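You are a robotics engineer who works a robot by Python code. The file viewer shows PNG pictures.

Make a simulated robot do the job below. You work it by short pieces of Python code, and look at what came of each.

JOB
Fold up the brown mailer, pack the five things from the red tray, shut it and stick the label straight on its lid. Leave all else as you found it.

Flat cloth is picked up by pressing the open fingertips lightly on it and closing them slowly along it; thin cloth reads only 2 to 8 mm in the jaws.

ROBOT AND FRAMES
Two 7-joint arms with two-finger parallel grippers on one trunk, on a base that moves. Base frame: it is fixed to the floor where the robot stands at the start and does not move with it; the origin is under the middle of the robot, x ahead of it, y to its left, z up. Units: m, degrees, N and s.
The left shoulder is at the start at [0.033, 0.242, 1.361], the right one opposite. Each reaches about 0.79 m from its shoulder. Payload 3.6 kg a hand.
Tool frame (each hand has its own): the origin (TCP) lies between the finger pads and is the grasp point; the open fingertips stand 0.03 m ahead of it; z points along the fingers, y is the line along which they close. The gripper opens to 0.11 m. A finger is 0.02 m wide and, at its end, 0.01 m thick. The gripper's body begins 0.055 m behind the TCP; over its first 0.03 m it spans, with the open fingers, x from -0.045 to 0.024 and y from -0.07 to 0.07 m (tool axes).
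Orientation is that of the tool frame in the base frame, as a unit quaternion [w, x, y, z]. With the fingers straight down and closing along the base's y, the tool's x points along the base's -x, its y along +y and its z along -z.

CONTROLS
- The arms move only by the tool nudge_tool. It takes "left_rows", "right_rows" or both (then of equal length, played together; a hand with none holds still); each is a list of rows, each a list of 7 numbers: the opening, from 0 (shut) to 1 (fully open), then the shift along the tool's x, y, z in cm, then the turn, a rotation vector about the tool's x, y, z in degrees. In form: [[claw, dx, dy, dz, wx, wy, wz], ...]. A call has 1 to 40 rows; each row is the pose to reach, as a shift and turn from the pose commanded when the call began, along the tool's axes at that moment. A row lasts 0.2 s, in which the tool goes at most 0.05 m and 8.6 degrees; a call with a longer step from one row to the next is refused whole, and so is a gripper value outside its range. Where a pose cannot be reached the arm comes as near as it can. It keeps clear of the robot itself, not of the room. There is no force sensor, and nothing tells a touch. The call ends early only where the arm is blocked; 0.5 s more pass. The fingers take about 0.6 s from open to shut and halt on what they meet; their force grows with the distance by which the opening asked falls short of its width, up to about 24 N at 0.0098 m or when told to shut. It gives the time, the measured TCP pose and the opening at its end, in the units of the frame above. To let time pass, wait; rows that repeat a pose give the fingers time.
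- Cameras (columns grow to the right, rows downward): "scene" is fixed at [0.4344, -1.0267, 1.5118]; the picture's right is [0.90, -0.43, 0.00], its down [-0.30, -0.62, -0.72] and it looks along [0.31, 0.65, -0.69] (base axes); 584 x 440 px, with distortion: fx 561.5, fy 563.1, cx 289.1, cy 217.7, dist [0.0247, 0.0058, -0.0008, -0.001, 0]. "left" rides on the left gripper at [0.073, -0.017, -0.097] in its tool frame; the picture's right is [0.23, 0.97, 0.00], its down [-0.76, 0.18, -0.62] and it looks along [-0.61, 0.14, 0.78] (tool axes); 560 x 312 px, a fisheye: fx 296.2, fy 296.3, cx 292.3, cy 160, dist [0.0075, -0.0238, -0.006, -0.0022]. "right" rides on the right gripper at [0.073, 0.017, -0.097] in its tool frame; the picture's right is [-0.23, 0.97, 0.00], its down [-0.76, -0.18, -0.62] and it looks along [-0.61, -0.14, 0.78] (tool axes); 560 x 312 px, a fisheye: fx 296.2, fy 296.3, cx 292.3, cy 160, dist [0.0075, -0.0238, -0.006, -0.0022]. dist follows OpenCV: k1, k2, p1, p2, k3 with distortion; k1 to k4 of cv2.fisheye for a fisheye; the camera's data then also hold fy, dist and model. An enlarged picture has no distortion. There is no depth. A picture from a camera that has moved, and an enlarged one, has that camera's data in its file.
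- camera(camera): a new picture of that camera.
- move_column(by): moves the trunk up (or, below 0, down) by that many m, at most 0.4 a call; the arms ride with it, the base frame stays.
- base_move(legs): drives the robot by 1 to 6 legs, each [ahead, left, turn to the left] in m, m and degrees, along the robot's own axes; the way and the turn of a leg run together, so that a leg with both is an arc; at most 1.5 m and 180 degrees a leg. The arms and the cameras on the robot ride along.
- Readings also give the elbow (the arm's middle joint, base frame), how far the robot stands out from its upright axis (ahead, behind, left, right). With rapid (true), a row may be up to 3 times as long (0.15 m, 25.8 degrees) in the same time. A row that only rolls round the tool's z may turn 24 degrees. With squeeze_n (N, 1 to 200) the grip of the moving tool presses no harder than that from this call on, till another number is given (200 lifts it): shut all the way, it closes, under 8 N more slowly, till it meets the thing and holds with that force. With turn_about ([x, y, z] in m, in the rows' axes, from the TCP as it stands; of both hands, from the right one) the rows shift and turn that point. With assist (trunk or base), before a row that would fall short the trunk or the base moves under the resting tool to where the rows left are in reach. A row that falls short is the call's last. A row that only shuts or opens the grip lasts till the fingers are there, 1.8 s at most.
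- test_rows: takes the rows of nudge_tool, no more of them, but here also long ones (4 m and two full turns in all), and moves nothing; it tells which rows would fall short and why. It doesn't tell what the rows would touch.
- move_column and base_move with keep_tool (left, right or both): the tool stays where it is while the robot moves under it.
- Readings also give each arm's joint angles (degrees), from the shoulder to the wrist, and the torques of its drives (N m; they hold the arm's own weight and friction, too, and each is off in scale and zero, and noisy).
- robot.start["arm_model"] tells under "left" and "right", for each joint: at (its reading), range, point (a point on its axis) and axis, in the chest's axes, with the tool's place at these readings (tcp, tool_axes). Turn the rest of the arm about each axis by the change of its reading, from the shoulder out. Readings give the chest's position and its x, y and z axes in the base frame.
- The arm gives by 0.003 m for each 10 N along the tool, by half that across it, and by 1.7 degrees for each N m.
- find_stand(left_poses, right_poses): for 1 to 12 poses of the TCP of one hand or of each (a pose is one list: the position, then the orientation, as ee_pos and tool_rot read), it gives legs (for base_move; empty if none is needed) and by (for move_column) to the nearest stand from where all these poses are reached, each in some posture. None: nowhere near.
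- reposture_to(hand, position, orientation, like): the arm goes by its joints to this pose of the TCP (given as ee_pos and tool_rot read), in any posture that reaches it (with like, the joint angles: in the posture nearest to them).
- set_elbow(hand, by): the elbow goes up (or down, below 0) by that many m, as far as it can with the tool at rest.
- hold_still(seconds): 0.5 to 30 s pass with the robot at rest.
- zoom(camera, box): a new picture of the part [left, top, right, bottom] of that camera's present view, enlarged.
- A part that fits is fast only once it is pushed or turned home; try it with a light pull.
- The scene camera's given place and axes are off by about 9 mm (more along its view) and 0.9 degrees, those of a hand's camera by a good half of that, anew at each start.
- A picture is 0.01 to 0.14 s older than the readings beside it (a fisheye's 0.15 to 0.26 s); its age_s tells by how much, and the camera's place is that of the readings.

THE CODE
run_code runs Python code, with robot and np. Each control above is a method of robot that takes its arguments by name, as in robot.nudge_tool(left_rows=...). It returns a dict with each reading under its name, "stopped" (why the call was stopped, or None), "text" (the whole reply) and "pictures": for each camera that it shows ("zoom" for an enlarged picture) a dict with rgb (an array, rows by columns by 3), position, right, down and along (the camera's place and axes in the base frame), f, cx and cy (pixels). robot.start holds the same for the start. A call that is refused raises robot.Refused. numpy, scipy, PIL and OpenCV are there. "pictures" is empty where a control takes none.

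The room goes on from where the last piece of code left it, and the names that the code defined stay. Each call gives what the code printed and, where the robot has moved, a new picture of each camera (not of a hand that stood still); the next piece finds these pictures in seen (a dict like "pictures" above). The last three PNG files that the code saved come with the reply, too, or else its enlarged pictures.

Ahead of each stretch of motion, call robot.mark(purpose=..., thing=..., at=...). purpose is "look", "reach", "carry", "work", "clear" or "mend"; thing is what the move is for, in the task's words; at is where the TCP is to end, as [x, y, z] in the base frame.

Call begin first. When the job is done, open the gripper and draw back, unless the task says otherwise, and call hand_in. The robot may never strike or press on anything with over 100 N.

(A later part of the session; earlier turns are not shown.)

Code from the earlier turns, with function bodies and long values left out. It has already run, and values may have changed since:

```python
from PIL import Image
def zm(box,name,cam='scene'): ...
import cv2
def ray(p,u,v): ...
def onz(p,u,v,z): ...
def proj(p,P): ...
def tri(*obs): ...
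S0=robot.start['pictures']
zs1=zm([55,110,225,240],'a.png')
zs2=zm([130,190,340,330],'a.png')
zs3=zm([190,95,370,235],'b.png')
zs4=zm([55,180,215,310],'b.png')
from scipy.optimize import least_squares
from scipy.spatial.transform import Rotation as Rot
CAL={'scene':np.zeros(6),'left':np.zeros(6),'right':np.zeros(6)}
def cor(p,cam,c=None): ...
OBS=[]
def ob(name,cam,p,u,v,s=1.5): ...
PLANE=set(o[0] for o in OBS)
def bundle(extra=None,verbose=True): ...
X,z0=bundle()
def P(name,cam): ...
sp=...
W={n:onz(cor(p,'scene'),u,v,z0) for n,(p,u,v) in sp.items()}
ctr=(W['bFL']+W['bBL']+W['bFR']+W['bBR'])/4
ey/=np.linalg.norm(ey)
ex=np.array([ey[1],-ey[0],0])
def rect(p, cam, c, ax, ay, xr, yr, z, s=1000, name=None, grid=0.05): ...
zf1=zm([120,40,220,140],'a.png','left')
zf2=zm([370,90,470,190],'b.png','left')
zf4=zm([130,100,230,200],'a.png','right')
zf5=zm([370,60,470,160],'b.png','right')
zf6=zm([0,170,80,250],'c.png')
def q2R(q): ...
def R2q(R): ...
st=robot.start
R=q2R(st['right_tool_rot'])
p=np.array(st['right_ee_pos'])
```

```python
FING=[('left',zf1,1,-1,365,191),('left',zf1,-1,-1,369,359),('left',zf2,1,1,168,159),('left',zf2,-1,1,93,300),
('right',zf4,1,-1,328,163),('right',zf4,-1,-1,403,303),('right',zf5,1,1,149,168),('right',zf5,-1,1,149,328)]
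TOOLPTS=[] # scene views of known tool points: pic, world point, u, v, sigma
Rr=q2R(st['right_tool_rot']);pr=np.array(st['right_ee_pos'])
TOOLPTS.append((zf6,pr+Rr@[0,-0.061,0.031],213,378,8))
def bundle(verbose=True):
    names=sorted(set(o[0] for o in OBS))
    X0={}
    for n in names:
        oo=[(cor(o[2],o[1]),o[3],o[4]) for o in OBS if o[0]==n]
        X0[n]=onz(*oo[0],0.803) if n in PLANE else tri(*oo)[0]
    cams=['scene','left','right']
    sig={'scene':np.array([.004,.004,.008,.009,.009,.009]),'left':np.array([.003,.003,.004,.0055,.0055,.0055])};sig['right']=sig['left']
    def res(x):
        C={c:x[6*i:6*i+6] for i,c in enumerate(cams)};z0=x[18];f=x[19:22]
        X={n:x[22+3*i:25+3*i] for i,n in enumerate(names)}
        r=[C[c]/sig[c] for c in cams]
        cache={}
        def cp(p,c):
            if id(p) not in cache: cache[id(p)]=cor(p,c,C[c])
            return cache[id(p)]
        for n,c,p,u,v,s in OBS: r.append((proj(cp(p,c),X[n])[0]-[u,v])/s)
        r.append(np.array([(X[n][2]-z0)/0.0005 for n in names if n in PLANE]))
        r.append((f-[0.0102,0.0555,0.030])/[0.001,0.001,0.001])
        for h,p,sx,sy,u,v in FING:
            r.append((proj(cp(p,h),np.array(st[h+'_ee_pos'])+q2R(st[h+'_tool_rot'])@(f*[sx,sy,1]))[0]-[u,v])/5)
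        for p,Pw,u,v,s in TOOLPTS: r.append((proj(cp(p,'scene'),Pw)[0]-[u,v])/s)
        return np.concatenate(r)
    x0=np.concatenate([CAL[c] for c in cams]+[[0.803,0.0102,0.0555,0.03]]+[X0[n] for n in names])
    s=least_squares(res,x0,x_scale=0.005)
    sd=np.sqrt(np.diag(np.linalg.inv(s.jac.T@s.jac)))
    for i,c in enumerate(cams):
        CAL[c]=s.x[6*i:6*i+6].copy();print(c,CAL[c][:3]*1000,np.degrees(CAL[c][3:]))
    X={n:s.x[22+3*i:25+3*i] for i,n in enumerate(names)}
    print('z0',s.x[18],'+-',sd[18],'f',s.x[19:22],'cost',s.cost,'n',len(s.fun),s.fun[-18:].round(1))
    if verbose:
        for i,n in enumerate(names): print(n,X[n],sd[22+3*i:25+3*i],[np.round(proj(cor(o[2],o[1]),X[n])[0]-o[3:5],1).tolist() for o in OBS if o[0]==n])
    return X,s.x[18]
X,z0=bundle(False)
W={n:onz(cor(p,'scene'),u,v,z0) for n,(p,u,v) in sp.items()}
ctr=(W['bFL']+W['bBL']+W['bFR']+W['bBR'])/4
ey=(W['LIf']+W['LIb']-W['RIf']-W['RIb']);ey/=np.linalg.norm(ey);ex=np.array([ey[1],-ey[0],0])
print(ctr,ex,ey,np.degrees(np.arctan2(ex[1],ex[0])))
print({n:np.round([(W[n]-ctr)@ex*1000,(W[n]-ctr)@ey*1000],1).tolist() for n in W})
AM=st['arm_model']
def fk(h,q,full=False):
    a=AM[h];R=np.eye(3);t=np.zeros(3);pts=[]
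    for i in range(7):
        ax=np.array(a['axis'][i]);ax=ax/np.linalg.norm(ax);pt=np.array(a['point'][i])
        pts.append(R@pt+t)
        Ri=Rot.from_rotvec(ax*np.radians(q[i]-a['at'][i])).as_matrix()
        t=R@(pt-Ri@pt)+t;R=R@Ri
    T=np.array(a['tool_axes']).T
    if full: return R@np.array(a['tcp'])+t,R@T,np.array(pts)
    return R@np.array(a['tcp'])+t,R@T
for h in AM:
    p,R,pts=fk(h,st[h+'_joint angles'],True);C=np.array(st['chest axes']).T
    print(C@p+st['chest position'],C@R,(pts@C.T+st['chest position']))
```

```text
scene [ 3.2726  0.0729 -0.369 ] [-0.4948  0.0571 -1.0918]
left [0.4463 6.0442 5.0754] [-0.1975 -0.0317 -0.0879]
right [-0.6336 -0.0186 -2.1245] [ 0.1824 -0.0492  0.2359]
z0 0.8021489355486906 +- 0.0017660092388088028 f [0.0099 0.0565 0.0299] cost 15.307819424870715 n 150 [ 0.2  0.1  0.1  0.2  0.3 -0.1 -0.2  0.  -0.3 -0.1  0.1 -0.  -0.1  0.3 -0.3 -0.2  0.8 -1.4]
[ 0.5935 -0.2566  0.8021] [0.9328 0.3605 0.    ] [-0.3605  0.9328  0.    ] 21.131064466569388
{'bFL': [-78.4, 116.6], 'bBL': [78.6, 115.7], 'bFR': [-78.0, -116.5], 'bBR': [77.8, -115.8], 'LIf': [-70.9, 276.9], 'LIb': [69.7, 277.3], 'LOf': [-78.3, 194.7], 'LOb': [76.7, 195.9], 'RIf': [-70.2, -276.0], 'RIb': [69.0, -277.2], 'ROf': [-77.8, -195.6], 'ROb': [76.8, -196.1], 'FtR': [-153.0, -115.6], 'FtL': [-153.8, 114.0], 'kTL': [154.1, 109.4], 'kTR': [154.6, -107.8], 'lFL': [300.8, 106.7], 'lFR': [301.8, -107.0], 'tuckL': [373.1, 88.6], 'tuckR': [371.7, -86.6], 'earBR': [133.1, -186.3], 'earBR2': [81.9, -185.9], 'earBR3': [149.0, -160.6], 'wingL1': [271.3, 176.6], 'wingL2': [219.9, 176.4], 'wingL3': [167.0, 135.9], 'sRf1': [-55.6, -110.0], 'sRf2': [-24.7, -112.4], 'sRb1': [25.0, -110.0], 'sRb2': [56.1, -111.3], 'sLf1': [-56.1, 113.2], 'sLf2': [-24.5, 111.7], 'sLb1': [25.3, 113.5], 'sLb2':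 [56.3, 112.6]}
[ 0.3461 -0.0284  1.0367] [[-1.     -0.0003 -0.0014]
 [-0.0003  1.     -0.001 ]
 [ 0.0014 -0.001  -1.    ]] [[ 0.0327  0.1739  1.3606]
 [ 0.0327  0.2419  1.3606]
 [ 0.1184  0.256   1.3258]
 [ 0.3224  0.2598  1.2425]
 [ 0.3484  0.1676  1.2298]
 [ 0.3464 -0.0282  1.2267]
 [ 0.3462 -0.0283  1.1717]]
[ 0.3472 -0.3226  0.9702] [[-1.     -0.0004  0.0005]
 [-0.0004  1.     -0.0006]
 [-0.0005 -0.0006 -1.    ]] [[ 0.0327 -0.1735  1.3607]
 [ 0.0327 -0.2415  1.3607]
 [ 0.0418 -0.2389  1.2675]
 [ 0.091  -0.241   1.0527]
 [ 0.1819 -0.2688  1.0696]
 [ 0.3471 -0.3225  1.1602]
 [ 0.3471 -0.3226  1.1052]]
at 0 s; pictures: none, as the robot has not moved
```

```python
from scipy.spatial.transform import Slerp
EZ=np.array([0,0,1.])
BOX={'o':np.array([ctr[0],ctr[1],0.7995]),'a':21.13}
def BR(): return Rot.from_euler('z',BOX['a'],degrees=True).as_matrix()
def B(u,v,w): return BOX['o']+BR()@(np.array([u,v,w],float)/1000)
def toB(p): return (BR().T@(np.array(p)-BOX['o']))*1000
def rx(a): return Rot.from_euler('x',a,degrees=True).as_matrix()
def ry(a): return Rot.from_euler('y',a,degrees=True).as_matrix()
def rz(a): return Rot.from_euler('z',a,degrees=True).as_matrix()
DOWN=np.diag([-1.,1,-1])
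# pose from a tool point (mm, tool axes) placed at box coordinates, Rb given in box axes
def pose(uvw,Rb,tp=(0,0,0)):
    R=BR()@Rb;return B(*uvw)-R@(np.array(tp,float)/1000),R
def pl(ps): return [float(x) for x in ps[0]]+[float(x) for x in R2q(ps[1])]
def ik(h,p,R,cp,C,q0):
    pc=C.T@(p-cp);Rc=C.T@R;lo,hi=np.array(AM[h]['range']).T
    def r(q):
        a,b=fk(h,q);return np.concatenate([(a-pc)*1000,np.degrees(Rot.from_matrix(b@Rc.T).as_rotvec())*3,(q-q0)*0.003])
    s=least_squares(r,np.clip(q0,lo+1.01,hi-1.01),bounds=(lo+1,hi-1));return s.x,np.linalg.norm(s.fun[:6])
Lp=[pose((105,186,0),DOWN,(0,50,30)),pose((0,276,0),DOWN,(0,50,30)),pose((-153,50,0),rz(-90)@DOWN,(0,-45,30)),pose((0,115,40),DOWN),pose((120,150,150),DOWN)]
Rp=[pose((0,-10,3),ry(-35)@DOWN,(0,0,30)),pose((0,-276,0),DOWN,(0,-50,30)),pose((0,-115,40),DOWN),(np.array([0.77,-0.73,0.83]),rz(10)@DOWN)]
r=robot.find_stand(left_poses=[pl(x) for x in Lp],right_poses=[pl(x) for x in Rp]);print(r['text'])
for h in AM:
    pts=fk(h,st[h+'_joint angles'],True)[2];print(np.linalg.norm(pts[3]-pts[1]),np.linalg.norm(pts[5]-pts[3]))
print('leg foot',onz(cor(S0['scene'],'scene'),126,332,0),onz(cor(S0['scene'],'scene'),112,314,0))
print('table edge',[onz(cor(S0['scene'],'scene'),u,v,0.8) for u,v in ((30,125),(110,268),(210,436))])
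z=zm([200,0,400,60],'a.png','left');z=zm([380,0,560,60],'b.png','right')
```

```text
legs: [[0.225, -0.3, 0.0], [0.0, 0.0, 15.0]]
by: -0.2
0.3133406115632257 0.28942918262681444
0.3134034142258752 0.28949058519203313
leg foot [0.4198 0.1135 0.    ] [0.3946 0.2011 0.    ]
table edge [array([0.3656, 0.116 , 0.8   ]), array([ 0.434 , -0.3557,  0.8   ]), array([ 0.4909, -0.6933,  0.8   ])]
at 0 s; pictures: scene, a.png, b.png
```

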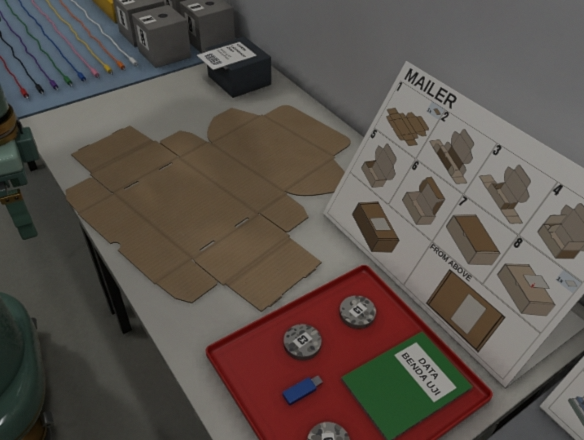

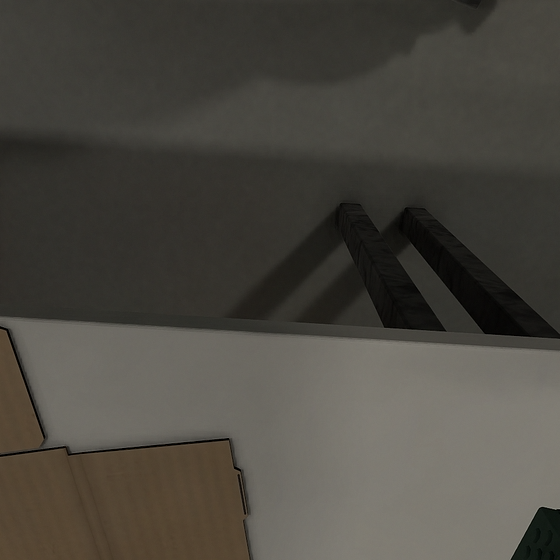

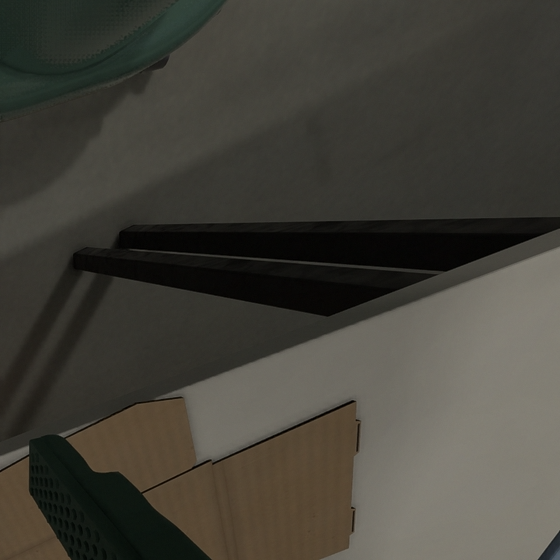

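```python
def arc(cur,tgt):
    th=np.radians(tgt[2]-cur[2]);d=rz(-cur[2])[:2,:2]@(np.array(tgt[:2])-cur[:2])
    if abs(th)<1e-4: return [float(d[0]),float(d[1]),0.]
    V=np.array([[np.sin(th)/th,-(1-np.cos(th))/th],[(1-np.cos(th))/th,np.sin(th)/th]])
    a=np.linalg.solve(V,d);return [float(a[0]),float(a[1]),float(np.degrees(th))]
leg=arc(np.array(st['robot x, y, heading']),[0.202,-0.408,21.1]);print(leg)
robot.mark(purpose='reach',thing='brown mailer',at=[0.536,-0.31,1.035])
r=robot.base_move(legs=[leg]);print(r['text'])
```

```text
[0.1278601697698366, -0.43982755477964675, 21.5]
time: 3.2
left_ee_pos: [0.54, -0.3086, 1.0359]
left_tool_rot: [0.001, -0.186, 0.982, 0.0]
left_opening: 0.1102
left_joint angles: [70.0, 8.6, -91.1, 98.7, 102.4, -108.1, 125.2]
left_joint torques: [11.4, -0.9, 5.42, 2.98, -0.09, 0.16, -0.08]
left_elbow: [0.4116, -0.0475, 1.2396]
right_ee_pos: [0.6484, -0.5824, 0.9698]
right_tool_rot: [-0.001, -0.186, 0.983, 0.0]
right_opening: 0.11
right_joint angles: [7.7, -1.6, 16.6, 112.7, 104.2, 161.9, 89.7]
right_joint torques: [7.55, 1.13, -0.85, 4.68, 0.09, -0.12, -0.01]
right_elbow: [0.3764, -0.5989, 1.0523]
trunk travel left (down, up): [-0.475, 0.288]
robot x, y, heading: [0.2049, -0.4036, 21.6]
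stands out: [0.409, 0.281, 0.313, 0.393]
chest position: [0.2188, -0.4038, 1.3608]
chest axes: [[0.9297, 0.3665, -0.0369], [-0.3667, 0.9303, 0.0006], [0.0346, 0.013, 0.9993]]
at 3 s; pictures: scene, right, left
```

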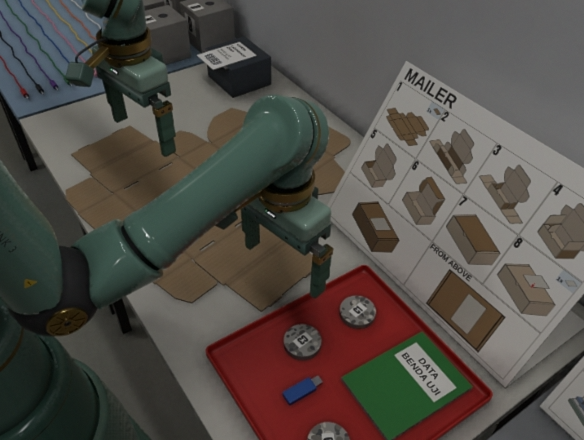

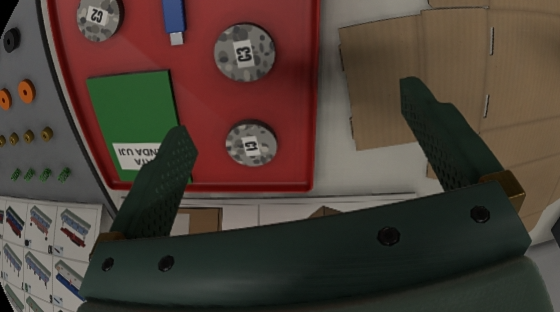

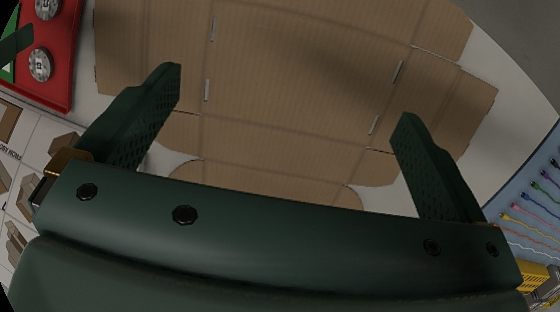

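```python
R1=r;S1=dict(seen)
zA=zm([330,10,520,200],'a.png','left')
zB=zm([85,0,265,180],'b.png','left')
zC=zm([330,0,510,170],'c.png','right')
```

```text
at 3 s; pictures: a.png, b.png, c.png
```

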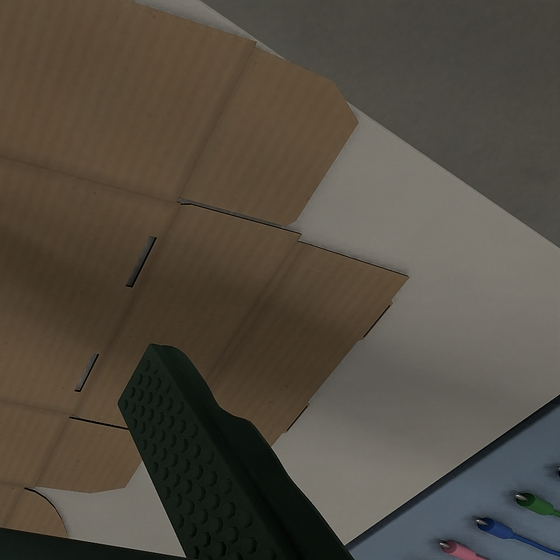

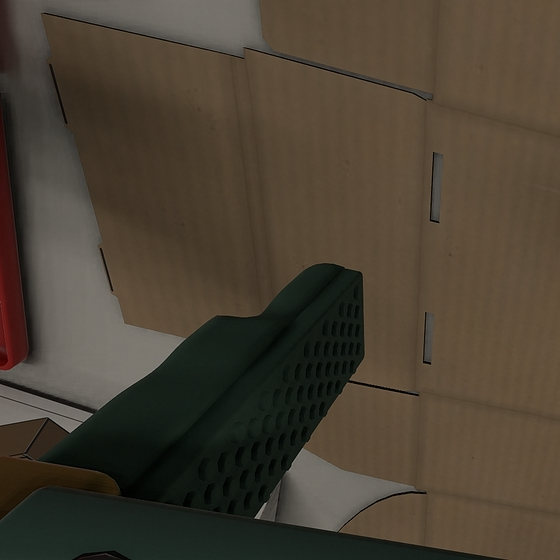

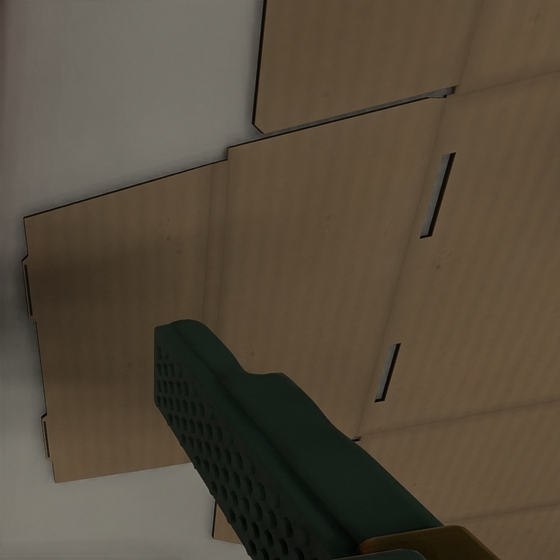

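```python
zD=zm([60,0,300,200],'a.png','right')
zE=zm([220,190,360,305],'b.png')
zF=zm([55,30,215,165],'c.png')
```

```text
at 3 s; pictures: a.png, b.png, c.png
```

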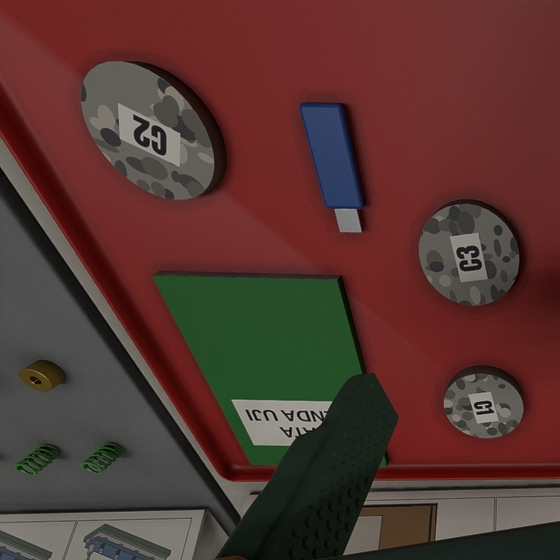

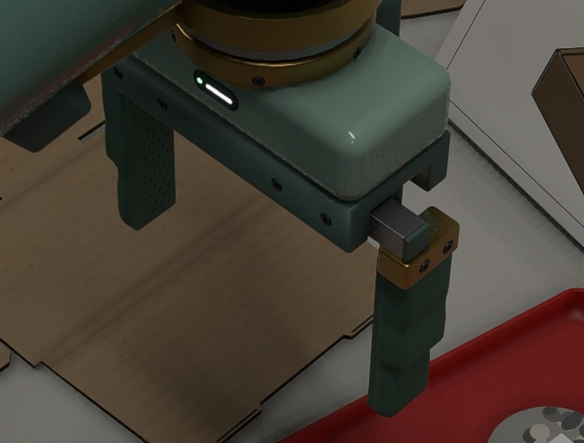

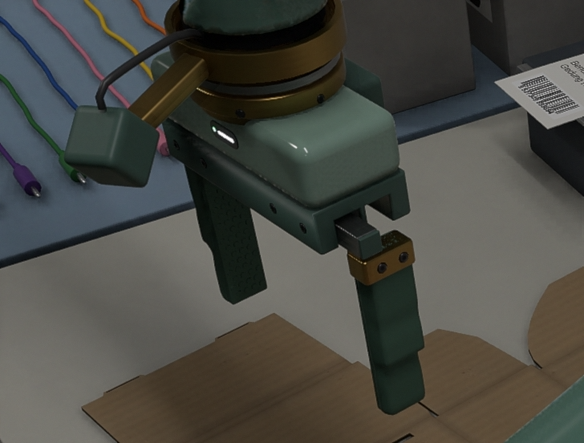

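```python
ob('LIf','left',zA,408,276,2);ob('LOf','left',zA,300,234,2);ob('FLa','left',zA,358,123,2);ob('FLb','left',zA,334,81,2)
ob('RIf','left',zB,42,14,2);ob('ROf','left',zB,244,48,2);ob('RIb','left',zB,125,323,2);ob('RIb','scene',zs2,533,229)
ob('RIf','right',zC,24,218,2);ob('ROf','right',zC,227,148,2);ob('RIb','right',zC,55,482,2)
ob('FtL','left',zA,256,41,2);ob('FtL','scene',zs4,97,115)
PLANE|={'RIb','FtL'}
for h,z,pts in (('right',zE,[((0.01,0.0565,0.03),(137,231)),((-0.01,0.0565,0.03),(174,205))]),('left',zF,[((0.01,0.0565,0.03),(233,304)),((-0.01,0.0565,0.03),(268,287))])):
    for tp,(u,v) in pts:
        Pw=np.array(R1[h+'_ee_pos'])+q2R(R1[h+'_tool_rot'])@tp
        print(h,proj(cor(z,'scene'),Pw),(u,v));TOOLPTS.append((z,Pw,u,v,2.5))
X,z0=bundle()
zT=zm([270,280,480,440],'a.png')
```

```text
right [[143.7324 228.6841]] (137, 231)
right [[183.8638 199.6956]] (174, 205)
left [[236.9252 301.6856]] (233, 304)
left [[272.5984 284.4887]] (268, 287)
scene [ 5.0175 -3.3874 -6.3331] [-0.6813  0.1415 -1.0881]
left [0.4999 5.9027 5.1806] [-0.4167 -0.097  -0.0691]
right [-0.3026 -0.0594 -2.11  ] [ 0.0066 -0.1494  0.3091]
z0 0.8019337344112304 +- 0.0009210538616256127 f [0.0098 0.0562 0.0292] cost 22.455537035632634 n 186 [-0.4 -0.   0.1 -0.1 -0.3  0.1 -0.4 -0.4  0.6 -1.1 -0.1 -0.4  1.  -1.5  0.3  0.2  0.5  0.2]
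BLe [ 0.604  -0.056   0.8017] [0.001  0.0008 0.001 ] [[-0.6, -1.1], [-0.6, 0.2]]
FLa [ 0.4009 -0.1313  0.8021] [0.0006 0.0005 0.001 ] [[-0.7, 0.8], [0.2, 0.9], [0.1, -0.4], [0.2, 0.5], [-0.2, -0.2]]
FLb [ 0.3979 -0.159   0.802 ] [0.0007 0.0005 0.001 ] [[-0.0, -0.5], [0.7, 0.4], [-0.0, 0.8], [-0.8, 0.6]]
FRa [ 0.536  -0.4811  0.8021] [0.0007 0.0007 0.001 ] [[-0.4, 0.4], [1.2, 0.5], [-0.8, 0.0]]
FRb [ 0.5155 -0.4622  0.8017] [0.0007 0.0007 0.001 ] [[-0.2, -0.5], [-0.3, 0.1], [-0.1, 0.2]]
FtL [ 0.4099 -0.2055  0.8019] [0.0008 0.001  0.001 ] [[-0.5, -0.0], [-0.3, -0.2]]
FtR [ 0.4939 -0.4206  0.802 ] [0.0007 0.0007 0.001 ] [[-0.0, 0.1], [0.3, 0.2], [-0.2, -0.2]]
LIb [0.5609 0.0272 0.802 ] [0.001  0.0008 0.001 ] [[0.3, -0.4], [0.4, -0.4], [-0.5, -0.1]]
LIf [ 0.429  -0.0239  0.8019] [0.0007 0.0006 0.001 ] [[0.0, 0.0], [-0.2, -0.1], [-0.2, -0.2], [0.9, 1.5]]
LOb [ 0.5968 -0.0457  0.8019] [0.001  0.0008 0.001 ] [[0.0, -0.7], [-0.3, -0.3]]
LOf [ 0.4519 -0.1021  0.8017] [0.0007 0.0005 0.001 ] [[-0.1, -0.9], [-0.7, -0.2], [-0.1, -0.2], [0.8, 1.4]]
RIb [ 0.7612 -0.4912  0.8018] [0.001  0.0008 0.001 ] [[-1.2, 0.2], [-0.2, -0.7], [0.3, -0.5]]
RIf [ 0.6293 -0.5415  0.8019] [0.0007 0.0006 0.001 ] [[-0.5, 1.1], [-0.2, -0.2], [-0.8, 0.8], [1.3, 0.8]]
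ROf [ 0.5932 -0.4687  0.8019] [0.0007 0.0006 0.001 ] [[-0.3, 0.7], [0.2, -0.4], [-1.5, 0.8], [1.3, 0.3]]
bFR [ 0.5646 -0.3943  0.802 ] [0.0007 0.0006 0.001 ] [[-0.0, 0.0], [-0.4, -1.3], [0.2, -0.4], [1.0, -0.6]]
nL [ 0.4477 -0.3023  0.8019] [0.0007 0.0005 0.001 ] [[-0.7, 0.8], [0.3, -0.5], [0.3, 0.9]]
nR [ 0.4561 -0.3229  0.8019] [0.0007 0.0005 0.001 ] [[0.1, 0.3], [-0.6, 0.4], [0.4, -0.2]]
sLb1 [ 0.5782 -0.1437  0.8023] [0.001  0.0011 0.001 ] [[0.7, 1.3], [3.3, -1.4]]
sLb2 [ 0.6074 -0.1325  0.802 ] [0.0011 0.0011 0.001 ] [[0.1, 0.8], [1.4, 0.6]]
at 3 s; pictures: a.png
```

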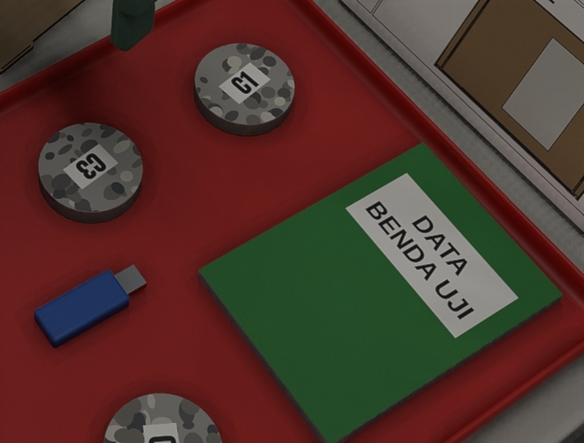

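```python
W={n:onz(cor(p,'scene'),u,v,z0) for n,(p,u,v) in sp.items()}
ctr=(W['bFL']+W['bBL']+W['bFR']+W['bBR'])/4
ey=(X['LIf']+X['LIb']-X['RIf']-X['RIb']);ey/=np.linalg.norm(ey);ex=np.array([ey[1],-ey[0],0])
c2=(X['LIf']+X['LIb']+X['RIf']+X['RIb'])/4
print(ctr,c2,np.degrees(np.arctan2(ex[1],ex[0])))
BOX['o']=np.array([c2[0],c2[1],0.7992]);BOX['a']=float(np.degrees(np.arctan2(ex[1],ex[0])))
print({n:toB(W[n])[:2].round(1).tolist() for n in W})
print({n:toB(X[n])[:2].round(1).tolist() for n in X})
cs=cor(zT,'scene');cd=cor(zD,'right')
for n,a,b in (('bookFL',(198,272),(338,279)),('bookFR',(331,441),(152,275)),('C1',(245,83),(483,404)),('C3',(90,167),(469,254)),('usb1',(34,313),(343,104)),('usb2',(54,337),(301,105)),('usbtip1',(135,263),(361,232)),('usbtip2',(147,281),(340,232))):
    print(n,tri((cs,*a),(cd,*b)))
zb=0.809
bk=[onz(cs,u,v,zb) for u,v in ((198,272),(423,143),(562,296),(331,441))];print(bk,[np.linalg.norm(bk[i]-bk[i-1]) for i in range(4)])
print([np.linalg.norm(onz(cs,38,168,0.816)-onz(cs,143,167,0.816))])
print('C2',onz(cd,149,134,0.816))
print('sheet',onz(cor(S0['scene'],'scene'),324,213,0.8),onz(cor(S0['scene'],'scene'),505,385,0.8))
```

```text
[ 0.5956 -0.2572  0.8019] [ 0.5951 -0.2573  0.8019] 21.135543027434284
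{'bFL': [-78.3, 117.2], 'bBL': [79.4, 115.8], 'bFR': [-77.8, -116.7], 'bBR': [78.9, -116.4], 'LIf': [-70.7, 277.7], 'LIb': [70.4, 277.6], 'LOf': [-78.1, 195.4], 'LOb': [77.4, 196.1], 'RIf': [-69.9, -277.1], 'RIb': [70.1, -278.5], 'ROf': [-77.5, -196.2], 'ROb': [77.9, -197.1], 'FtR': [-153.2, -115.7], 'FtL': [-154.0, 114.8], 'kTL': [155.3, 109.2], 'kTR': [156.0, -108.5], 'lFL': [302.4, 106.0], 'lFR': [303.9, -108.1], 'tuckL': [375.0, 87.7], 'tuckR': [373.9, -87.9], 'earBR': [134.5, -187.4], 'earBR2': [83.0, -186.8], 'earBR3': [150.4, -161.6], 'wingL1': [272.8, 176.1], 'wingL2': [221.2, 176.1], 'wingL3': [168.1, 135.7], 'sRf1': [-55.3, -110.3], 'sRf2': [-24.2, -112.7], 'sRb1': [25.8, -110.5], 'sRb2': [57.0, -111.9], 'sLf1': [-55.8, 113.6], 'sLf2': [-24.0, 112.1], 'sLb1': [25.9, 113.7], 'sLb2': [57.0, 112.7]}
{'BLe': [80.9, 184.6], 'FLa': [-135.7, 187.6], 'FLb': [-148.4, 162.8], 'FRa': [-135.8, -187.4], 'FRb': [-148.1, -162.4], 'FtL': [-154.1, 115.1], 'FtR': [-153.3, -115.8], 'LIb': [70.7, 277.7], 'LIf': [-70.7, 277.7], 'LOb': [78.0, 196.8], 'LOf': [-77.6, 196.4], 'RIb': [70.6, -278.0], 'RIf': [-70.6, -277.4], 'ROf': [-78.0, -196.4], 'bFR': [-77.8, -116.8], 'nL': [-153.7, 11.2], 'nR': [-153.3, -11.0], 'sLb1': [25.3, 112.1], 'sLb2': [56.5, 112.0]}
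bookFL (array([ 0.6845, -0.6987,  0.8113]), [0.0003, 0.0003])
bookFR (array([ 0.6965, -0.8018,  0.8147]), [0.0009, 0.0009])
C1 (array([ 0.7609, -0.6104,  0.8151]), [0.0013, 0.0013])
C3 (array([ 0.6595, -0.6236,  0.8155]), [0.0008, 0.0008])
usb1 (array([ 0.5999, -0.6847,  0.8106]), [0.0003, 0.0003])
usb2 (array([ 0.6025, -0.7023,  0.815 ]), [0.0003, 0.0003])
usbtip1 (array([ 0.6566, -0.6821,  0.8129]), [0.0006, 0.0006])
usbtip2 (array([ 0.6578, -0.6933,  0.8127]), [0.0003, 0.0003])
[array([ 0.685 , -0.6977,  0.809 ]), array([ 0.8331, -0.68  ,  0.809 ]), array([ 0.8445, -0.7846,  0.809 ]), array([ 0.6995, -0.7997,  0.809 ])] [np.float64(0.10306033504645455), np.float64(0.14908750103291327), np.float64(0.10513580062719716), np.float64(0.14574940486015298)]
[np.float64(0.055261143895506744)]
C2 [ 0.6236 -0.7751  0.816 ]
sheet [ 0.8213 -0.3843  0.8   ] [ 0.8936 -0.7977  0.8   ]
at 3 s; pictures: none, as the robot has not moved
```

```python
from scipy.spatial import cKDTree
ANG=dict(F=0,K=0,lid=0,tuck=0,eFL=0,eFR=0,eKL=0,eKR=0,wL=0,wR=0,L=0,L1=0,L2=0,R=0,R1=0,R2=0)
HZ=1.4
def fold(o,s,n,a):
    a=np.radians(a);return o,np.cos(a)*s+np.sin(a)*n,-np.sin(a)*s+np.cos(a)*n
EAR=[(3,0),(3,69),(7,73),(58,73),(71,48),(74,0)]
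WING=[(1,0),(5,14),(13,28),(35,50),(66,69),(118,69),(142,0)]
def panels(A=None,**kw):
    A=dict(ANG if A is None else A);A.update(kw);U,V,Wv=np.eye(3);Pn={}
    Pn['base']=np.array([[a*77.5,b*117.5,HZ] for a,b in((1,1),(1,-1),(-1,-1),(-1,1))])
    for k,sg in (('F',-1),('K',1)):
        o,s,n=fold(np.array([sg*77.5,0,HZ]),sg*U,Wv,A[k]);H=76.3 if k=='F' else 77.5
        Pn[k]=np.array([o+115*V,o+115*V+H*s,o-115*V+H*s,o-115*V])
        for sd,sv in (('L',1),('R',-1)):
            oe,e,_=fold(o+sv*114.5*V,sv*V,n,A['e'+k+sd]);Pn['e'+k+sd]=np.array([oe+a*s+b*e for a,b in EAR])
        if k=='K':
            o2,s2,n2=fold(o+H*s,s,n,A['lid']);Pn['lid']=np.array([o2+107.5*V,o2+107.5*V+147.5*s2,o2-107.5*V+147.5*s2,o2-107.5*V])
            o3,s3,_=fold(o2+147.5*s2,s2,n2,A['tuck']);Pn['tuck']=np.array([o3+a*s3+b*V for a,b in((0,104),(55,103),(67,98),(72,86),(72,-86),(67,-98),(55,-103),(0,-104))])
            for sd,sv in (('L',1),('R',-1)):
                oe,e,_=fold(o2+sv*107.5*V,sv*V,n2,A['w'+sd]);Pn['w'+sd]=np.array([oe+a*s2+b*e for a,b in WING])
    for sd,sv in (('L',1),('R',-1)):
        o,s,n=fold(np.array([0,sv*117.5,HZ]),sv*V,Wv,A[sd]);Pn[sd]=np.array([o+77.7*U,o+77.7*U+79*s,o-77.7*U+79*s,o-77.7*U])
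        o,s,n=fold(o+79*s,s,n,A[sd+'1']);Pn[sd+'1']=np.array([o+74*U,o+74*U+6.5*s,o-74*U+6.5*s,o-74*U])
        o,s,n=fold(o+6.5*s,s,n,A[sd+'2']);Pn[sd+'2']=np.array([o+a*U+b*s for a,b in((74,0),(70.6,74.6),(55,74.6),(53,78.5),(28,78.5),(26,74.6),(-26,74.6),(-28,78.5),(-53,78.5),(-55,74.6),(-70.6,74.6),(-74,0))])
    return Pn
def fill(poly,d=5):
    c=poly.mean(0);out=[]
    for a,b in zip(poly,np.roll(poly,-1,0)):
        n=int(max(np.linalg.norm(a-c),np.linalg.norm(b-c))/d)+2
        for t in np.linspace(0,1,n):
            m_=int(np.linalg.norm(b-a)*t/d)+2;out.append(c+t*(np.linspace(a,b,m_)-c))
    return np.concatenate(out)
def boxpts(x,y,z,d=6):
    g=[np.linspace(a,b,max(2,int((b-a)/d)+1)) for a,b in (x,y,z)];G=np.stack(np.meshgrid(*g,indexing='ij'),-1)
    mk=np.zeros(G.shape[:3],bool);mk[[0,-1]]=1;mk[:,[0,-1]]=1;mk[:,:,[0,-1]]=1;return G[mk]
def handpts(h,op):
    o=op/2;D={}
    for nm,sg in (('f+',1),('f-',-1)):
        f=np.concatenate([boxpts((-10,10),(o,o+10),(8,30),3),boxpts((-10,10),(o,o+14),(-42,8),4),boxpts((-13,13),(o-1,o+16),(-60,-42),5)]);f[:,1]*=sg;D[nm]=f
    th=np.linspace(0,2*np.pi,40)
    cyl=np.array([[r_*np.cos(t),r_*np.sin(t),z] for z,r_ in[(z,42) for z in range(-140,-99,8)]+[(z,50) for z in range(-240,-140,10)] for t in th])
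    cy=-17 if h=='left' else 17
    D['body']=np.concatenate([boxpts((-24,24),(-60,60),(-102,-55)),boxpts((-45,-24),(-35,35),(-120,-62)),cyl,boxpts((60,102),(cy-22,cy+22),(-130,-88))])
    return D
def hw(h,ps,op):
    Rb=BR().T@ps[1];p=toB(ps[0]);return {k:v@Rb.T+p for k,v in handpts(h,op).items()}
def clear(h,ps,op,Pn=None,show=4):
    Pn=panels() if Pn is None else Pn;H=hw(h,ps,op);out=[]
    for k,v in H.items():
        t=cKDTree(v);out.append((round(float(v[:,2].min()),1),k,'table'))
        for n_,pg in Pn.items(): out.append((round(float(t.query(fill(pg))[0].min())-1.4,1),k,n_))
    return sorted(out)[:show]
def hh(a,oa,b,ob_):
    return round(float(cKDTree(np.concatenate(list(hw('left',a,oa).values()))).query(np.concatenate(list(hw('right',b,ob_).values())))[0].min()),1)
def draw(p,cam,Pn=None,name=None,gain=1.4,up=1):
    Pn=panels() if Pn is None else Pn;im=np.clip(p['rgb']*gain,0,255).astype(np.uint8);c=cor(p,cam)
    if up!=1: im=cv2.resize(im,None,fx=up,fy=up,interpolation=cv2.INTER_CUBIC)
    for pg in Pn.values():
        pts=np.concatenate([np.linspace(a,b,8) for a,b in zip(pg,np.roll(pg,-1,0))]);uv=proj(c,np.array([B(*x) for x in pts]))
        uv=np.clip((uv+0.5)*up-0.5,-3000,3000)
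        cv2.polylines(im,[np.round(uv*16).astype(np.int32)],False,(0,255,255),1,cv2.LINE_AA,4)
    if name: Image.fromarray(im).save(name)
    return im
# ---- motion
LAST=R1
def meas(h,r=None):
    r=LAST if r is None else r;return np.array(r[h+'_ee_pos']),q2R(r[h+'_tool_rot'])
CMD={h:meas(h) for h in ('left','right')};OP={'left':110.,'right':110.}
def sync(*hs):
    for h in hs or CMD: CMD[h]=meas(h)
def ang(Ra,Rb): return float(np.degrees(Rot.from_matrix(Ra.T@Rb).magnitude()))
def path(h,wps,v=40,w=7.5,smooth=0,start=None,n=None):
    # wps: list of (pose,opening[,v]); gives one (p,R,op) per row
    K=[(CMD[h][0],CMD[h][1],OP[h]) if start is None else start];T=[0.]
    for wp in wps:
        (p,R),o=wp[0],wp[1];vv=wp[2] if len(wp)>2 else v
        dt=max(np.linalg.norm(p-K[-1][0])*1000/vv,ang(K[-1][1],R)/w,abs(o-K[-1][2])/35,1e-3)
        K.append((p,R,o));T.append(T[-1]+dt)
    T=np.array(T);N=int(np.ceil(T[-1]-1e-6)) if n is None else n
    assert N>=T[-1]-1e-6,(N,T[-1])
    Pp=np.array([k[0] for k in K]);O=np.array([k[2] for k in K]);sl=Slerp(T,Rot.from_matrix([k[1] for k in K]));out=[]
    for t in np.linspace(0,T[-1],N+1)[1:]:
        d=min(smooth,t,T[-1]-t);ts=np.clip(t+np.linspace(-d,d,7),0,T[-1])
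        out.append((np.array([np.interp(ts,T,Pp[:,i]).mean() for i in range(3)]),sl(ts).mean().as_matrix(),float(np.interp(ts,T,O).mean())))
    return out
def rows(h,seq):
    p0,R0=CMD[h];return [[float(np.clip(o/110,0,1))]+(R0.T@(p-p0)*100).tolist()+np.degrees(Rot.from_matrix(R0.T@R).as_rotvec()).tolist() for p,R,o in seq]
def pad(L,R):
    if L and R:
        n=max(len(L),len(R));L=L+[L[-1]]*(n-len(L));R=R+[R[-1]]*(n-len(R))
    return L,R
def rep():
    for h in CMD:
        p,R=meas(h);print(h,'tcp',toB(p).round(1),'err',(toB(p)-toB(CMD[h][0])).round(1),'rot',np.degrees(BR().T@Rot.from_matrix(R@CMD[h][1].T).as_rotvec()).round(1),'op',round(LAST[h+'_opening']*1000,1),'q',np.round(LAST[h+'_joint angles']).astype(int).tolist(),'tq',LAST[h+'_joint torques'],'elb',toB(LAST[h+'_elbow']).round())
    print('t',LAST['time'],'chest',LAST['chest position'],'stopped',LAST['stopped'])
def test(L=None,R=None):
    L,R=pad(L,R);kw={}
    for h,s in (('left',L),('right',R)):
        if s:
            idx=np.unique(np.linspace(0,len(s)-1,min(40,len(s))).round().astype(int));kw[h+'_rows']=rows(h,[s[i] for i in idx])
    t=robot.test_rows(**kw);print(t['text']);return t
def run(L=None,R=None,quiet=False,**kw):
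    global LAST
    L,R=pad(L,R);n=len(L or R)
    for i in range(0,n,40):
        a={h+'_rows':rows(h,s[i:i+40]) for h,s in (('left',L),('right',R)) if s}
        LAST=robot.nudge_tool(**a,**kw)
        for h,s in (('left',L),('right',R)):
            if s: e=s[i:i+40][-1];CMD[h]=(e[0],e[1]);OP[h]=e[2]
        if LAST['stopped']:
            print('STOPPED',LAST['text']);break
    if not quiet: rep()
    return LAST
def mark(purpose,thing,ps): robot.mark(purpose=purpose,thing=thing,at=[float(x) for x in ps[0]])
_=draw(S0['scene'],'scene',name='a.png',up=2)
def Lfront(u,w,phi,v=80,op=95): return pose((u,v,w),ry(-phi)@rz(-90)@DOWN,(0,-op/2,30))
hold=lambda w,u=5,v=-50,lean=0: pose((u,v,w),ry(-lean)@DOWN,(0,0,30))
for u,w,phi,F in ((-160,0,3,0),(-130,45,25,50),(-77,55,25,90),(-50,48,25,120)):
    print(hh(Lfront(u,w,phi),95,hold(0),80),clear('left',Lfront(u,w,phi),95,panels(F=F)),clear('right',hold(3),80,panels(F=F),6)[4:])
Lh=path('left',[(Lfront(-165,190,3),95)]);Rh=path('right',[(hold(190),80)],n=len(Lh))
print(len(Lh),min(hh(a[:2],a[2],b[:2],b[2]) for a,b in zip(Lh,Rh)));test(Lh,Rh)
```

```text
46.0 [(-0.5, 'f-', 'table'), (2.4, 'f+', 'base'), (5.0, 'f+', 'table'), (5.0, 'f-', 'F')] [(16.2, 'f-', 'R'), (61.1, 'f+', 'K')]
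46.1 [(8.0, 'f-', 'F'), (25.1, 'f-', 'eFL'), (40.8, 'f-', 'table'), (66.8, 'f-', 'base')] [(16.2, 'f-', 'R'), (61.1, 'f+', 'K')]
46.0 [(-0.4, 'f-', 'F'), (23.1, 'f-', 'eFL'), (48.7, 'f-', 'base'), (50.8, 'f-', 'table')] [(16.2, 'f-', 'R'), (41.9, 'body', 'F')]
38.3 [(0.0, 'f-', 'F'), (23.1, 'f-', 'eFL'), (41.0, 'f-', 'base'), (43.8, 'f-', 'table')] [(16.2, 'f-', 'R'), (27.5, 'body', 'F')]
13 46.0
right hand would fall short: row 2, 3, 4, 5, 6, 7, 8, 9, 10, 11, 12, 13 (row 2: the arm would meet the robot's body; short by 0.015 m and 0.0 degrees; the last pose is in reach with the trunk moved by -0.25 m; with assist the robot looks for a place from which the rows are in reach)
at 3 s; pictures: scene, a.png
```

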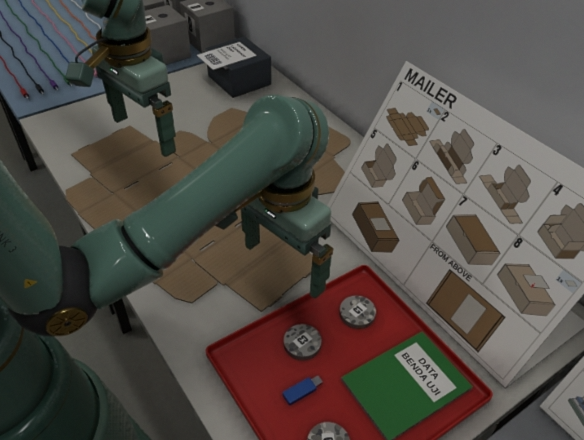

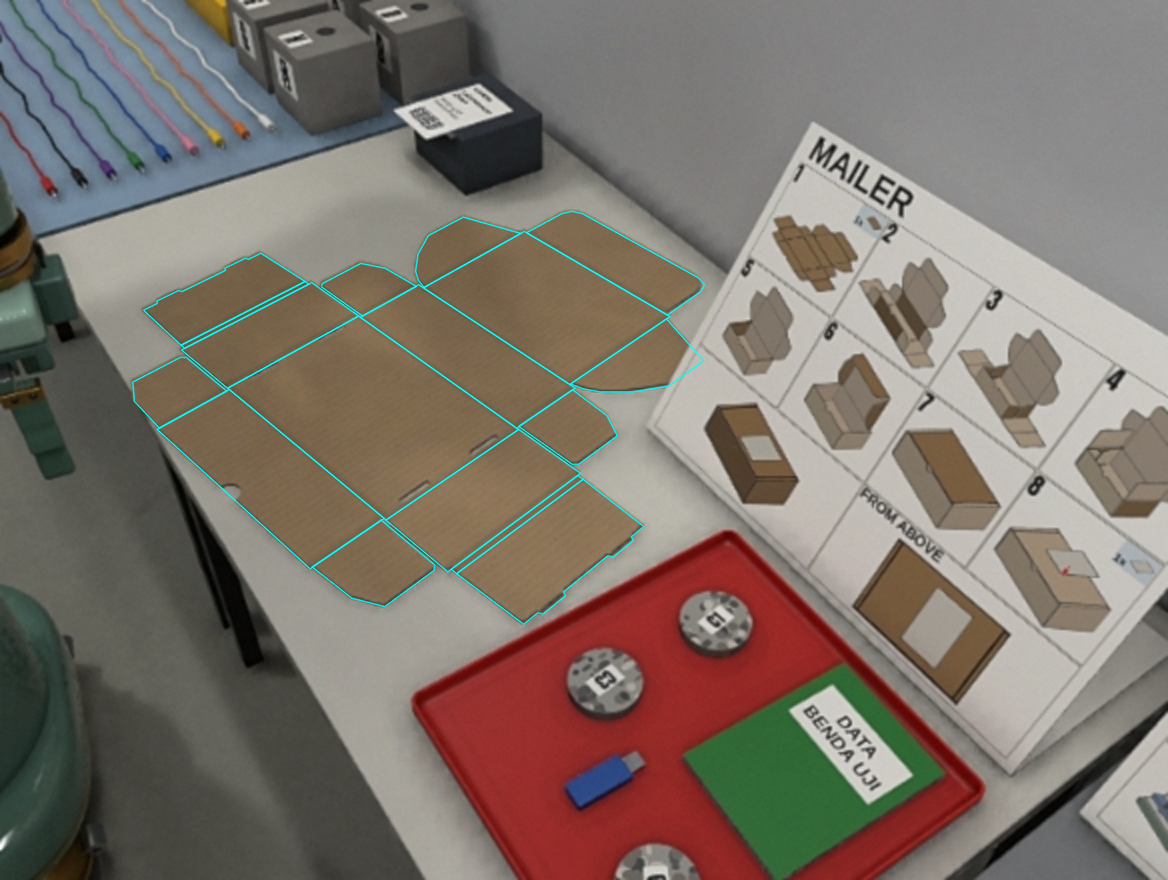

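```python
def chest(r=None,dz=0):
    r=LAST if r is None else r;return np.array(r['chest position'])+[0,0,dz],np.array(r['chest axes']).T
print(np.array(LAST['chest axes']))
def sols(h,ps,dz=0,n=40,seed=0):
    cp,C=chest(dz=dz);C=rz(LAST['robot x, y, heading'][2])@ry(2.1);rng=np.random.default_rng(seed);lo,hi=np.array(AM[h]['range']).T;out=[]
    for i in range(n):
        q,e=ik(h,ps[0],ps[1],cp,C,rng.uniform(lo*0.8,hi*0.8))
        if e<0.5:
            el=toB(cp+C@fk(h,q,True)[2][3]);out.append((round(float(np.minimum(q-lo,hi-q).min())),np.round(q).astype(int).tolist(),el.round().tolist()))
    return sorted(out,key=lambda x:x[2][2])
for s in sols('right',hold(190)): print(s)
print()
for s in sols('right',hold(0),-0.15): print(s)
```

```text
[[ 0.9297  0.3665 -0.0369]
 [-0.3667  0.9303  0.0006]
 [ 0.0346  0.013   0.9993]]
(1, [31, -3, -32, 92, 87, -163, 111], [-212.0, -207.0, 300.0])
(1, [31, -3, -32, 92, 87, -163, 111], [-212.0, -207.0, 300.0])
(1, [23, -22, -13, 92, 54, -161, 84], [-255.0, -118.0, 303.0])
(1, [23, -22, -13, 92, 92, 161, 122], [-255.0, -118.0, 303.0])
(5, [33, 0, -36, 92, 89, -159, 111], [-202.0, -223.0, 305.0])
(26, [44, 11, -54, 92, 94, -138, 110], [-161.0, -277.0, 342.0])
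(33, [48, 14, -60, 92, 95, -131, 110], [-148.0, -290.0, 358.0])
(41, [59, 18, -74, 92, 98, -117, 108], [-122.0, -310.0, 400.0])
(42, [62, 19, -79, 92, 99, -112, 107], [-114.0, -314.0, 415.0])
(42, [64, 19, -81, 92, 99, -109, 107], [-111.0, -315.0, 423.0])
(42, [66, 19, -84, 92, 100, -107, 107], [-107.0, -316.0, 430.0])
(43, [68, 20, -87, 92, 100, -104, 106], [-103.0, -317.0, 441.0])
(43, [69, 20, -87, 92, 100, -103, 106], [-102.0, -317.0, 443.0])
(42, [75, 19, -95, 92, 102, -96, 105], [-92.0, -316.0, 468.0])
(41, [81, 18, -104, 92, 104, -87, 103], [-83.0, -311.0, 498.0])
(37, [86, 17, -110, 92, -121, 81, -125], [-78.0, -305.0, 518.0])
(20, [98, 10, -127, 92, -101, 63, -119], [-71.0, -273.0, 578.0])
(1, [110, -2, -146, 92, 129, -42, 82], [-79.0, -213.0, 634.0])
(1, [110, -2, -146, 92, -73, 42, -120], [-79.0, -213.0, 634.0])

(16, [26, -7, -28, 88, 64, -146, 89], [-236.0, -189.0, 139.0])
(1, [20, -22, -11, 88, 38, -142, 68], [-267.0, -119.0, 147.0])
(1, [20, -22, -11, 88, 38, -142, 68], [-267.0, -119.0, 147.0])
(1, [20, -22, -11, 88, 38, -142, 68], [-267.0, -119.0, 147.0])
(1, [20, -22, -11, 88, 106, 142, 137], [-267.0, -119.0, 147.0])
(1, [20, -22, -11, 88, 38, -142, 68], [-267.0, -119.0, 147.0])
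(1, [20, -22, -11, 88, 38, -142, 68], [-267.0, -119.0, 147.0])
(1, [20, -22, -11, 88, 38, -142, 68], [-267.0, -119.0, 147.0])
(1, [20, -22, -11, 88, 38, -142, 68], [-267.0, -119.0, 147.0])
(39, [53, 16, -72, 88, 90, -113, 102], [-138.0, -302.0, 224.0])
(40, [56, 17, -76, 88, 91, -110, 102], [-130.0, -305.0, 236.0])
(41, [59, 18, -81, 88, 92, -105, 102], [-122.0, -309.0, 250.0])
(41, [60, 18, -82, 88, 93, -105, 102], [-120.0, -309.0, 252.0])
(41, [64, 18, -87, 88, 94, -100, 102], [-113.0, -310.0, 267.0])
(40, [75, 17, -103, 88, 99, -85, 100], [-90.0, -306.0, 317.0])
(37, [81, 16, -110, 88, -123, 79, -125], [-82.0, -299.0, 340.0])
(19, [93, 9, -128, 88, -104, 61, -118], [-70.0, -266.0, 397.0])
(1, [103, -2, -146, 88, 123, -42, 84], [-72.0, -212.0, 447.0])
(1, [103, -2, -146, 88, -79, 42, -118], [-72.0, -212.0, 447.0])
at 3 s; pictures: none, as the robot has not moved
```

```python
cp,C=chest();C=rz(21.6)@ry(2.1)
q0=np.array(LAST['right_joint angles']);qt,e=ik('right',*hold(190),cp,C,np.array([55,17,-70,92,97,-120,109.]));print(qt,e)
for t in np.linspace(0,1,11):
    p,R,pts=fk('right',q0+(qt-q0)*t,True);print(round(t,1),cp+C@p,C@R[:,2],cp+C@pts[5])
# sheet: top left and bottom corners
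cs0=cor(S0['scene'],'scene');a=onz(cs0,324,213,0.8);b=onz(cs0,505,385,0.8);d=(b-a)/np.linalg.norm(b-a)
o,dr=ray(cs0,406,62);t=((a-o)@d)/(dr@d);top=o+t*dr;print('sheet',a,b,top,toB(a),toB(top))
```

```text
[  55.7998   17.0864  -70.1126   92.3037   96.8837 -120.7549  108.4594] 2.4374566436655683e-06
0.0 [ 0.6482 -0.5806  0.9701] [ 0.0005  0.0011 -1.    ] [ 0.6481 -0.5809  1.16  ]
0.1 [ 0.72   -0.6033  1.0147] [ 0.3071 -0.3583 -0.8816] [ 0.6617 -0.5353  1.1822]
0.2 [ 0.7961 -0.5865  1.1005] [ 0.6765 -0.5003 -0.5404] [ 0.6677 -0.4915  1.2032]
0.3 [ 0.8433 -0.5197  1.2077] [ 0.9286 -0.3639 -0.0722] [ 0.6669 -0.4505  1.2214]
0.4 [ 0.8386 -0.4128  1.303 ] [0.9345 0.0027 0.3561] [ 0.6611 -0.4133  1.2354]
0.5 [ 0.7805 -0.293   1.3529] [0.6776 0.4613 0.5728] [ 0.6518 -0.3806  1.2441]
0.6 [ 0.6909 -0.194   1.3383] [0.2624 0.8371 0.4801] [ 0.641  -0.3529  1.2471]
0.7 [ 0.6052 -0.1438  1.2644] [-0.1344  0.9854  0.1049] [ 0.6306 -0.331   1.2444]
0.8 [ 0.5568 -0.1541  1.1599] [-0.3456  0.8472 -0.4034] [ 0.6224 -0.315   1.2365]
0.9 [ 0.5629 -0.2157  1.0662] [-0.2891  0.4722 -0.8328] [ 0.6178 -0.3054  1.2243]
1.0 [ 0.6178 -0.3022  1.0192] [ 0. -0. -1.] [ 0.6178 -0.3022  1.2091]
sheet [ 0.8213 -0.3843  0.8   ] [ 0.8936 -0.7977  0.8   ] [ 0.9678 -0.3586  1.0605] [ 165.2248 -199.9294    0.8   ] [ 311.0794 -228.8518  261.3435]
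at 3 s; pictures: none, as the robot has not moved
```

```python
mark('reach','front wall of the mailer',Lfront(-163,0,3))
run(L=path('left',[(Lfront(-165,190,3),95)],w=8.3))
mark('reach','base of the mailer',hold(0))
ps=hold(190)
LAST=robot.reposture_to(hand='right',position=pl(ps)[:3],orientation=pl(ps)[3:],like=[float(x) for x in qt]);print(LAST['stopped'])
CMD['right']=ps;rep()
```

```text
left tcp [-121.    82.1  223. ] err [-1.9  2.1  0.6] rot [-0.1 -0.1  0.1] op 95.1 q [62, 29, -90, 124, 94, -113, 40] tq [8.96, 0.27, 4.54, 3.74, -0.15, 0.2, -0.1] elb [-142.  371.  419.]
right tcp [ -67.3 -321.5  170.5] err [ 0.1  0.9 -0.1] rot [0. 0. 0.] op 110.0 q [8, -1, 16, 113, 104, 162, 90] tq [7.37, 1.57, -0.87, 4.63, 0.05, -0.08, 0.01] elb [-324. -240.  253.]
t 6.2 chest [0.2177, -0.404, 1.3612] stopped None
None
left tcp [-121.    82.   222.8] err [-1.8  2.   0.4] rot [-0.1 -0.1  0.1] op 95.1 q [62, 29, -90, 124, 94, -113, 40] tq [10.01, 0.89, 4.69, 3.94, -0.05, 0.11, -0.08] elb [-142.  371.  419.]
right tcp [  3.4 -49.6 219.7] err [-1.6  0.4 -0.3] rot [-0.  -0.1  0.1] op 110.0 q [58, 18, -73, 92, 97, -118, 108] tq [14.22, -1.26, 4.75, 3.04, 0.02, 0.16, -0.01] elb [-126. -309.  396.]
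t 12.5 chest [0.2179, -0.404, 1.3613] stopped None
at 12 s; pictures: scene, right, left
```

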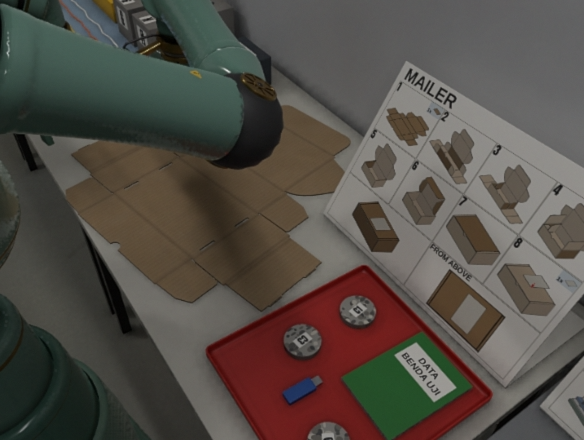

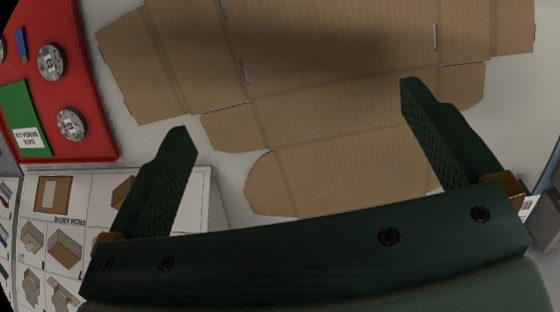

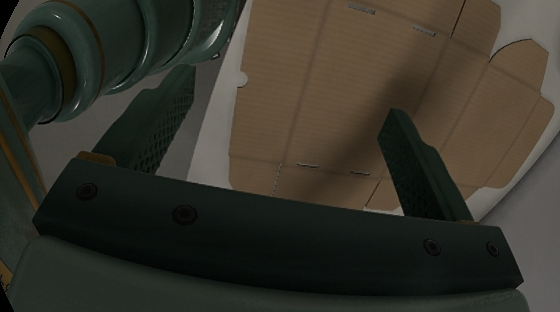

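```python
z_before=LAST['chest position'][2]
LAST=robot.move_column(by=-0.15);print(LAST['text'])
for h in CMD: CMD[h]=(CMD[h][0]+[0,0,-0.15],CMD[h][1])
rep()
```

```text
time: 14.9
left_ee_pos: [0.4521, -0.2262, 0.8727]
left_tool_rot: [0.013, 0.565, 0.825, 0.019]
left_opening: 0.0951
left_joint angles: [81.2, 26.9, -106.9, 128.6, 90.8, -98.1, 46.1]
left_joint torques: [9.29, 0.39, 4.38, 3.36, -0.16, 0.03, -0.06]
left_elbow: [0.393, 0.0511, 1.1201]
right_ee_pos: [0.6181, -0.3033, 0.869]
right_tool_rot: [0.001, -0.185, 0.983, 0.0]
right_opening: 0.11
right_joint angles: [76.3, 21.4, -92.2, 100.0, 100.1, -101.1, 111.6]
right_joint torques: [13.52, -0.92, 6.38, 0.99, -0.02, 0.01, -0.06]
right_elbow: [0.6474, -0.5869, 1.1006]
trunk travel left (down, up): [-0.325, 0.438]
robot x, y, heading: [0.2047, -0.4034, 21.6]
stands out: [0.478, 0.281, 0.424, 0.385]
chest position: [0.2474, -0.3921, 1.2115]
chest axes: [[0.9229, 0.3638, -0.1259], [-0.3667, 0.9303, -0.0001], [0.1171, 0.0462, 0.992]]
left tcp [-122.1   80.6   73.5] err [-3.   0.6  1.1] rot [0.  0.4 0.1] op 95.1 q [81, 27, -107, 129, 91, -98, 46] tq [9.29, 0.39, 4.38, 3.36, -0.16, 0.03, -0.06] elb [-77. 361. 321.]
right tcp [  4.9 -51.2  69.8] err [-0.1 -1.2 -0.2] rot [-0.  -0.1  0.2] op 110.0 q [76, 21, -92, 100, 100, -101, 112] tq [13.52, -0.92, 6.38, 0.99, -0.02, 0.01, -0.06] elb [ -70. -326.  301.]
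t 14.9 chest [0.2474, -0.3921, 1.2115] stopped None
at 15 s; pictures: scene, right, left
```

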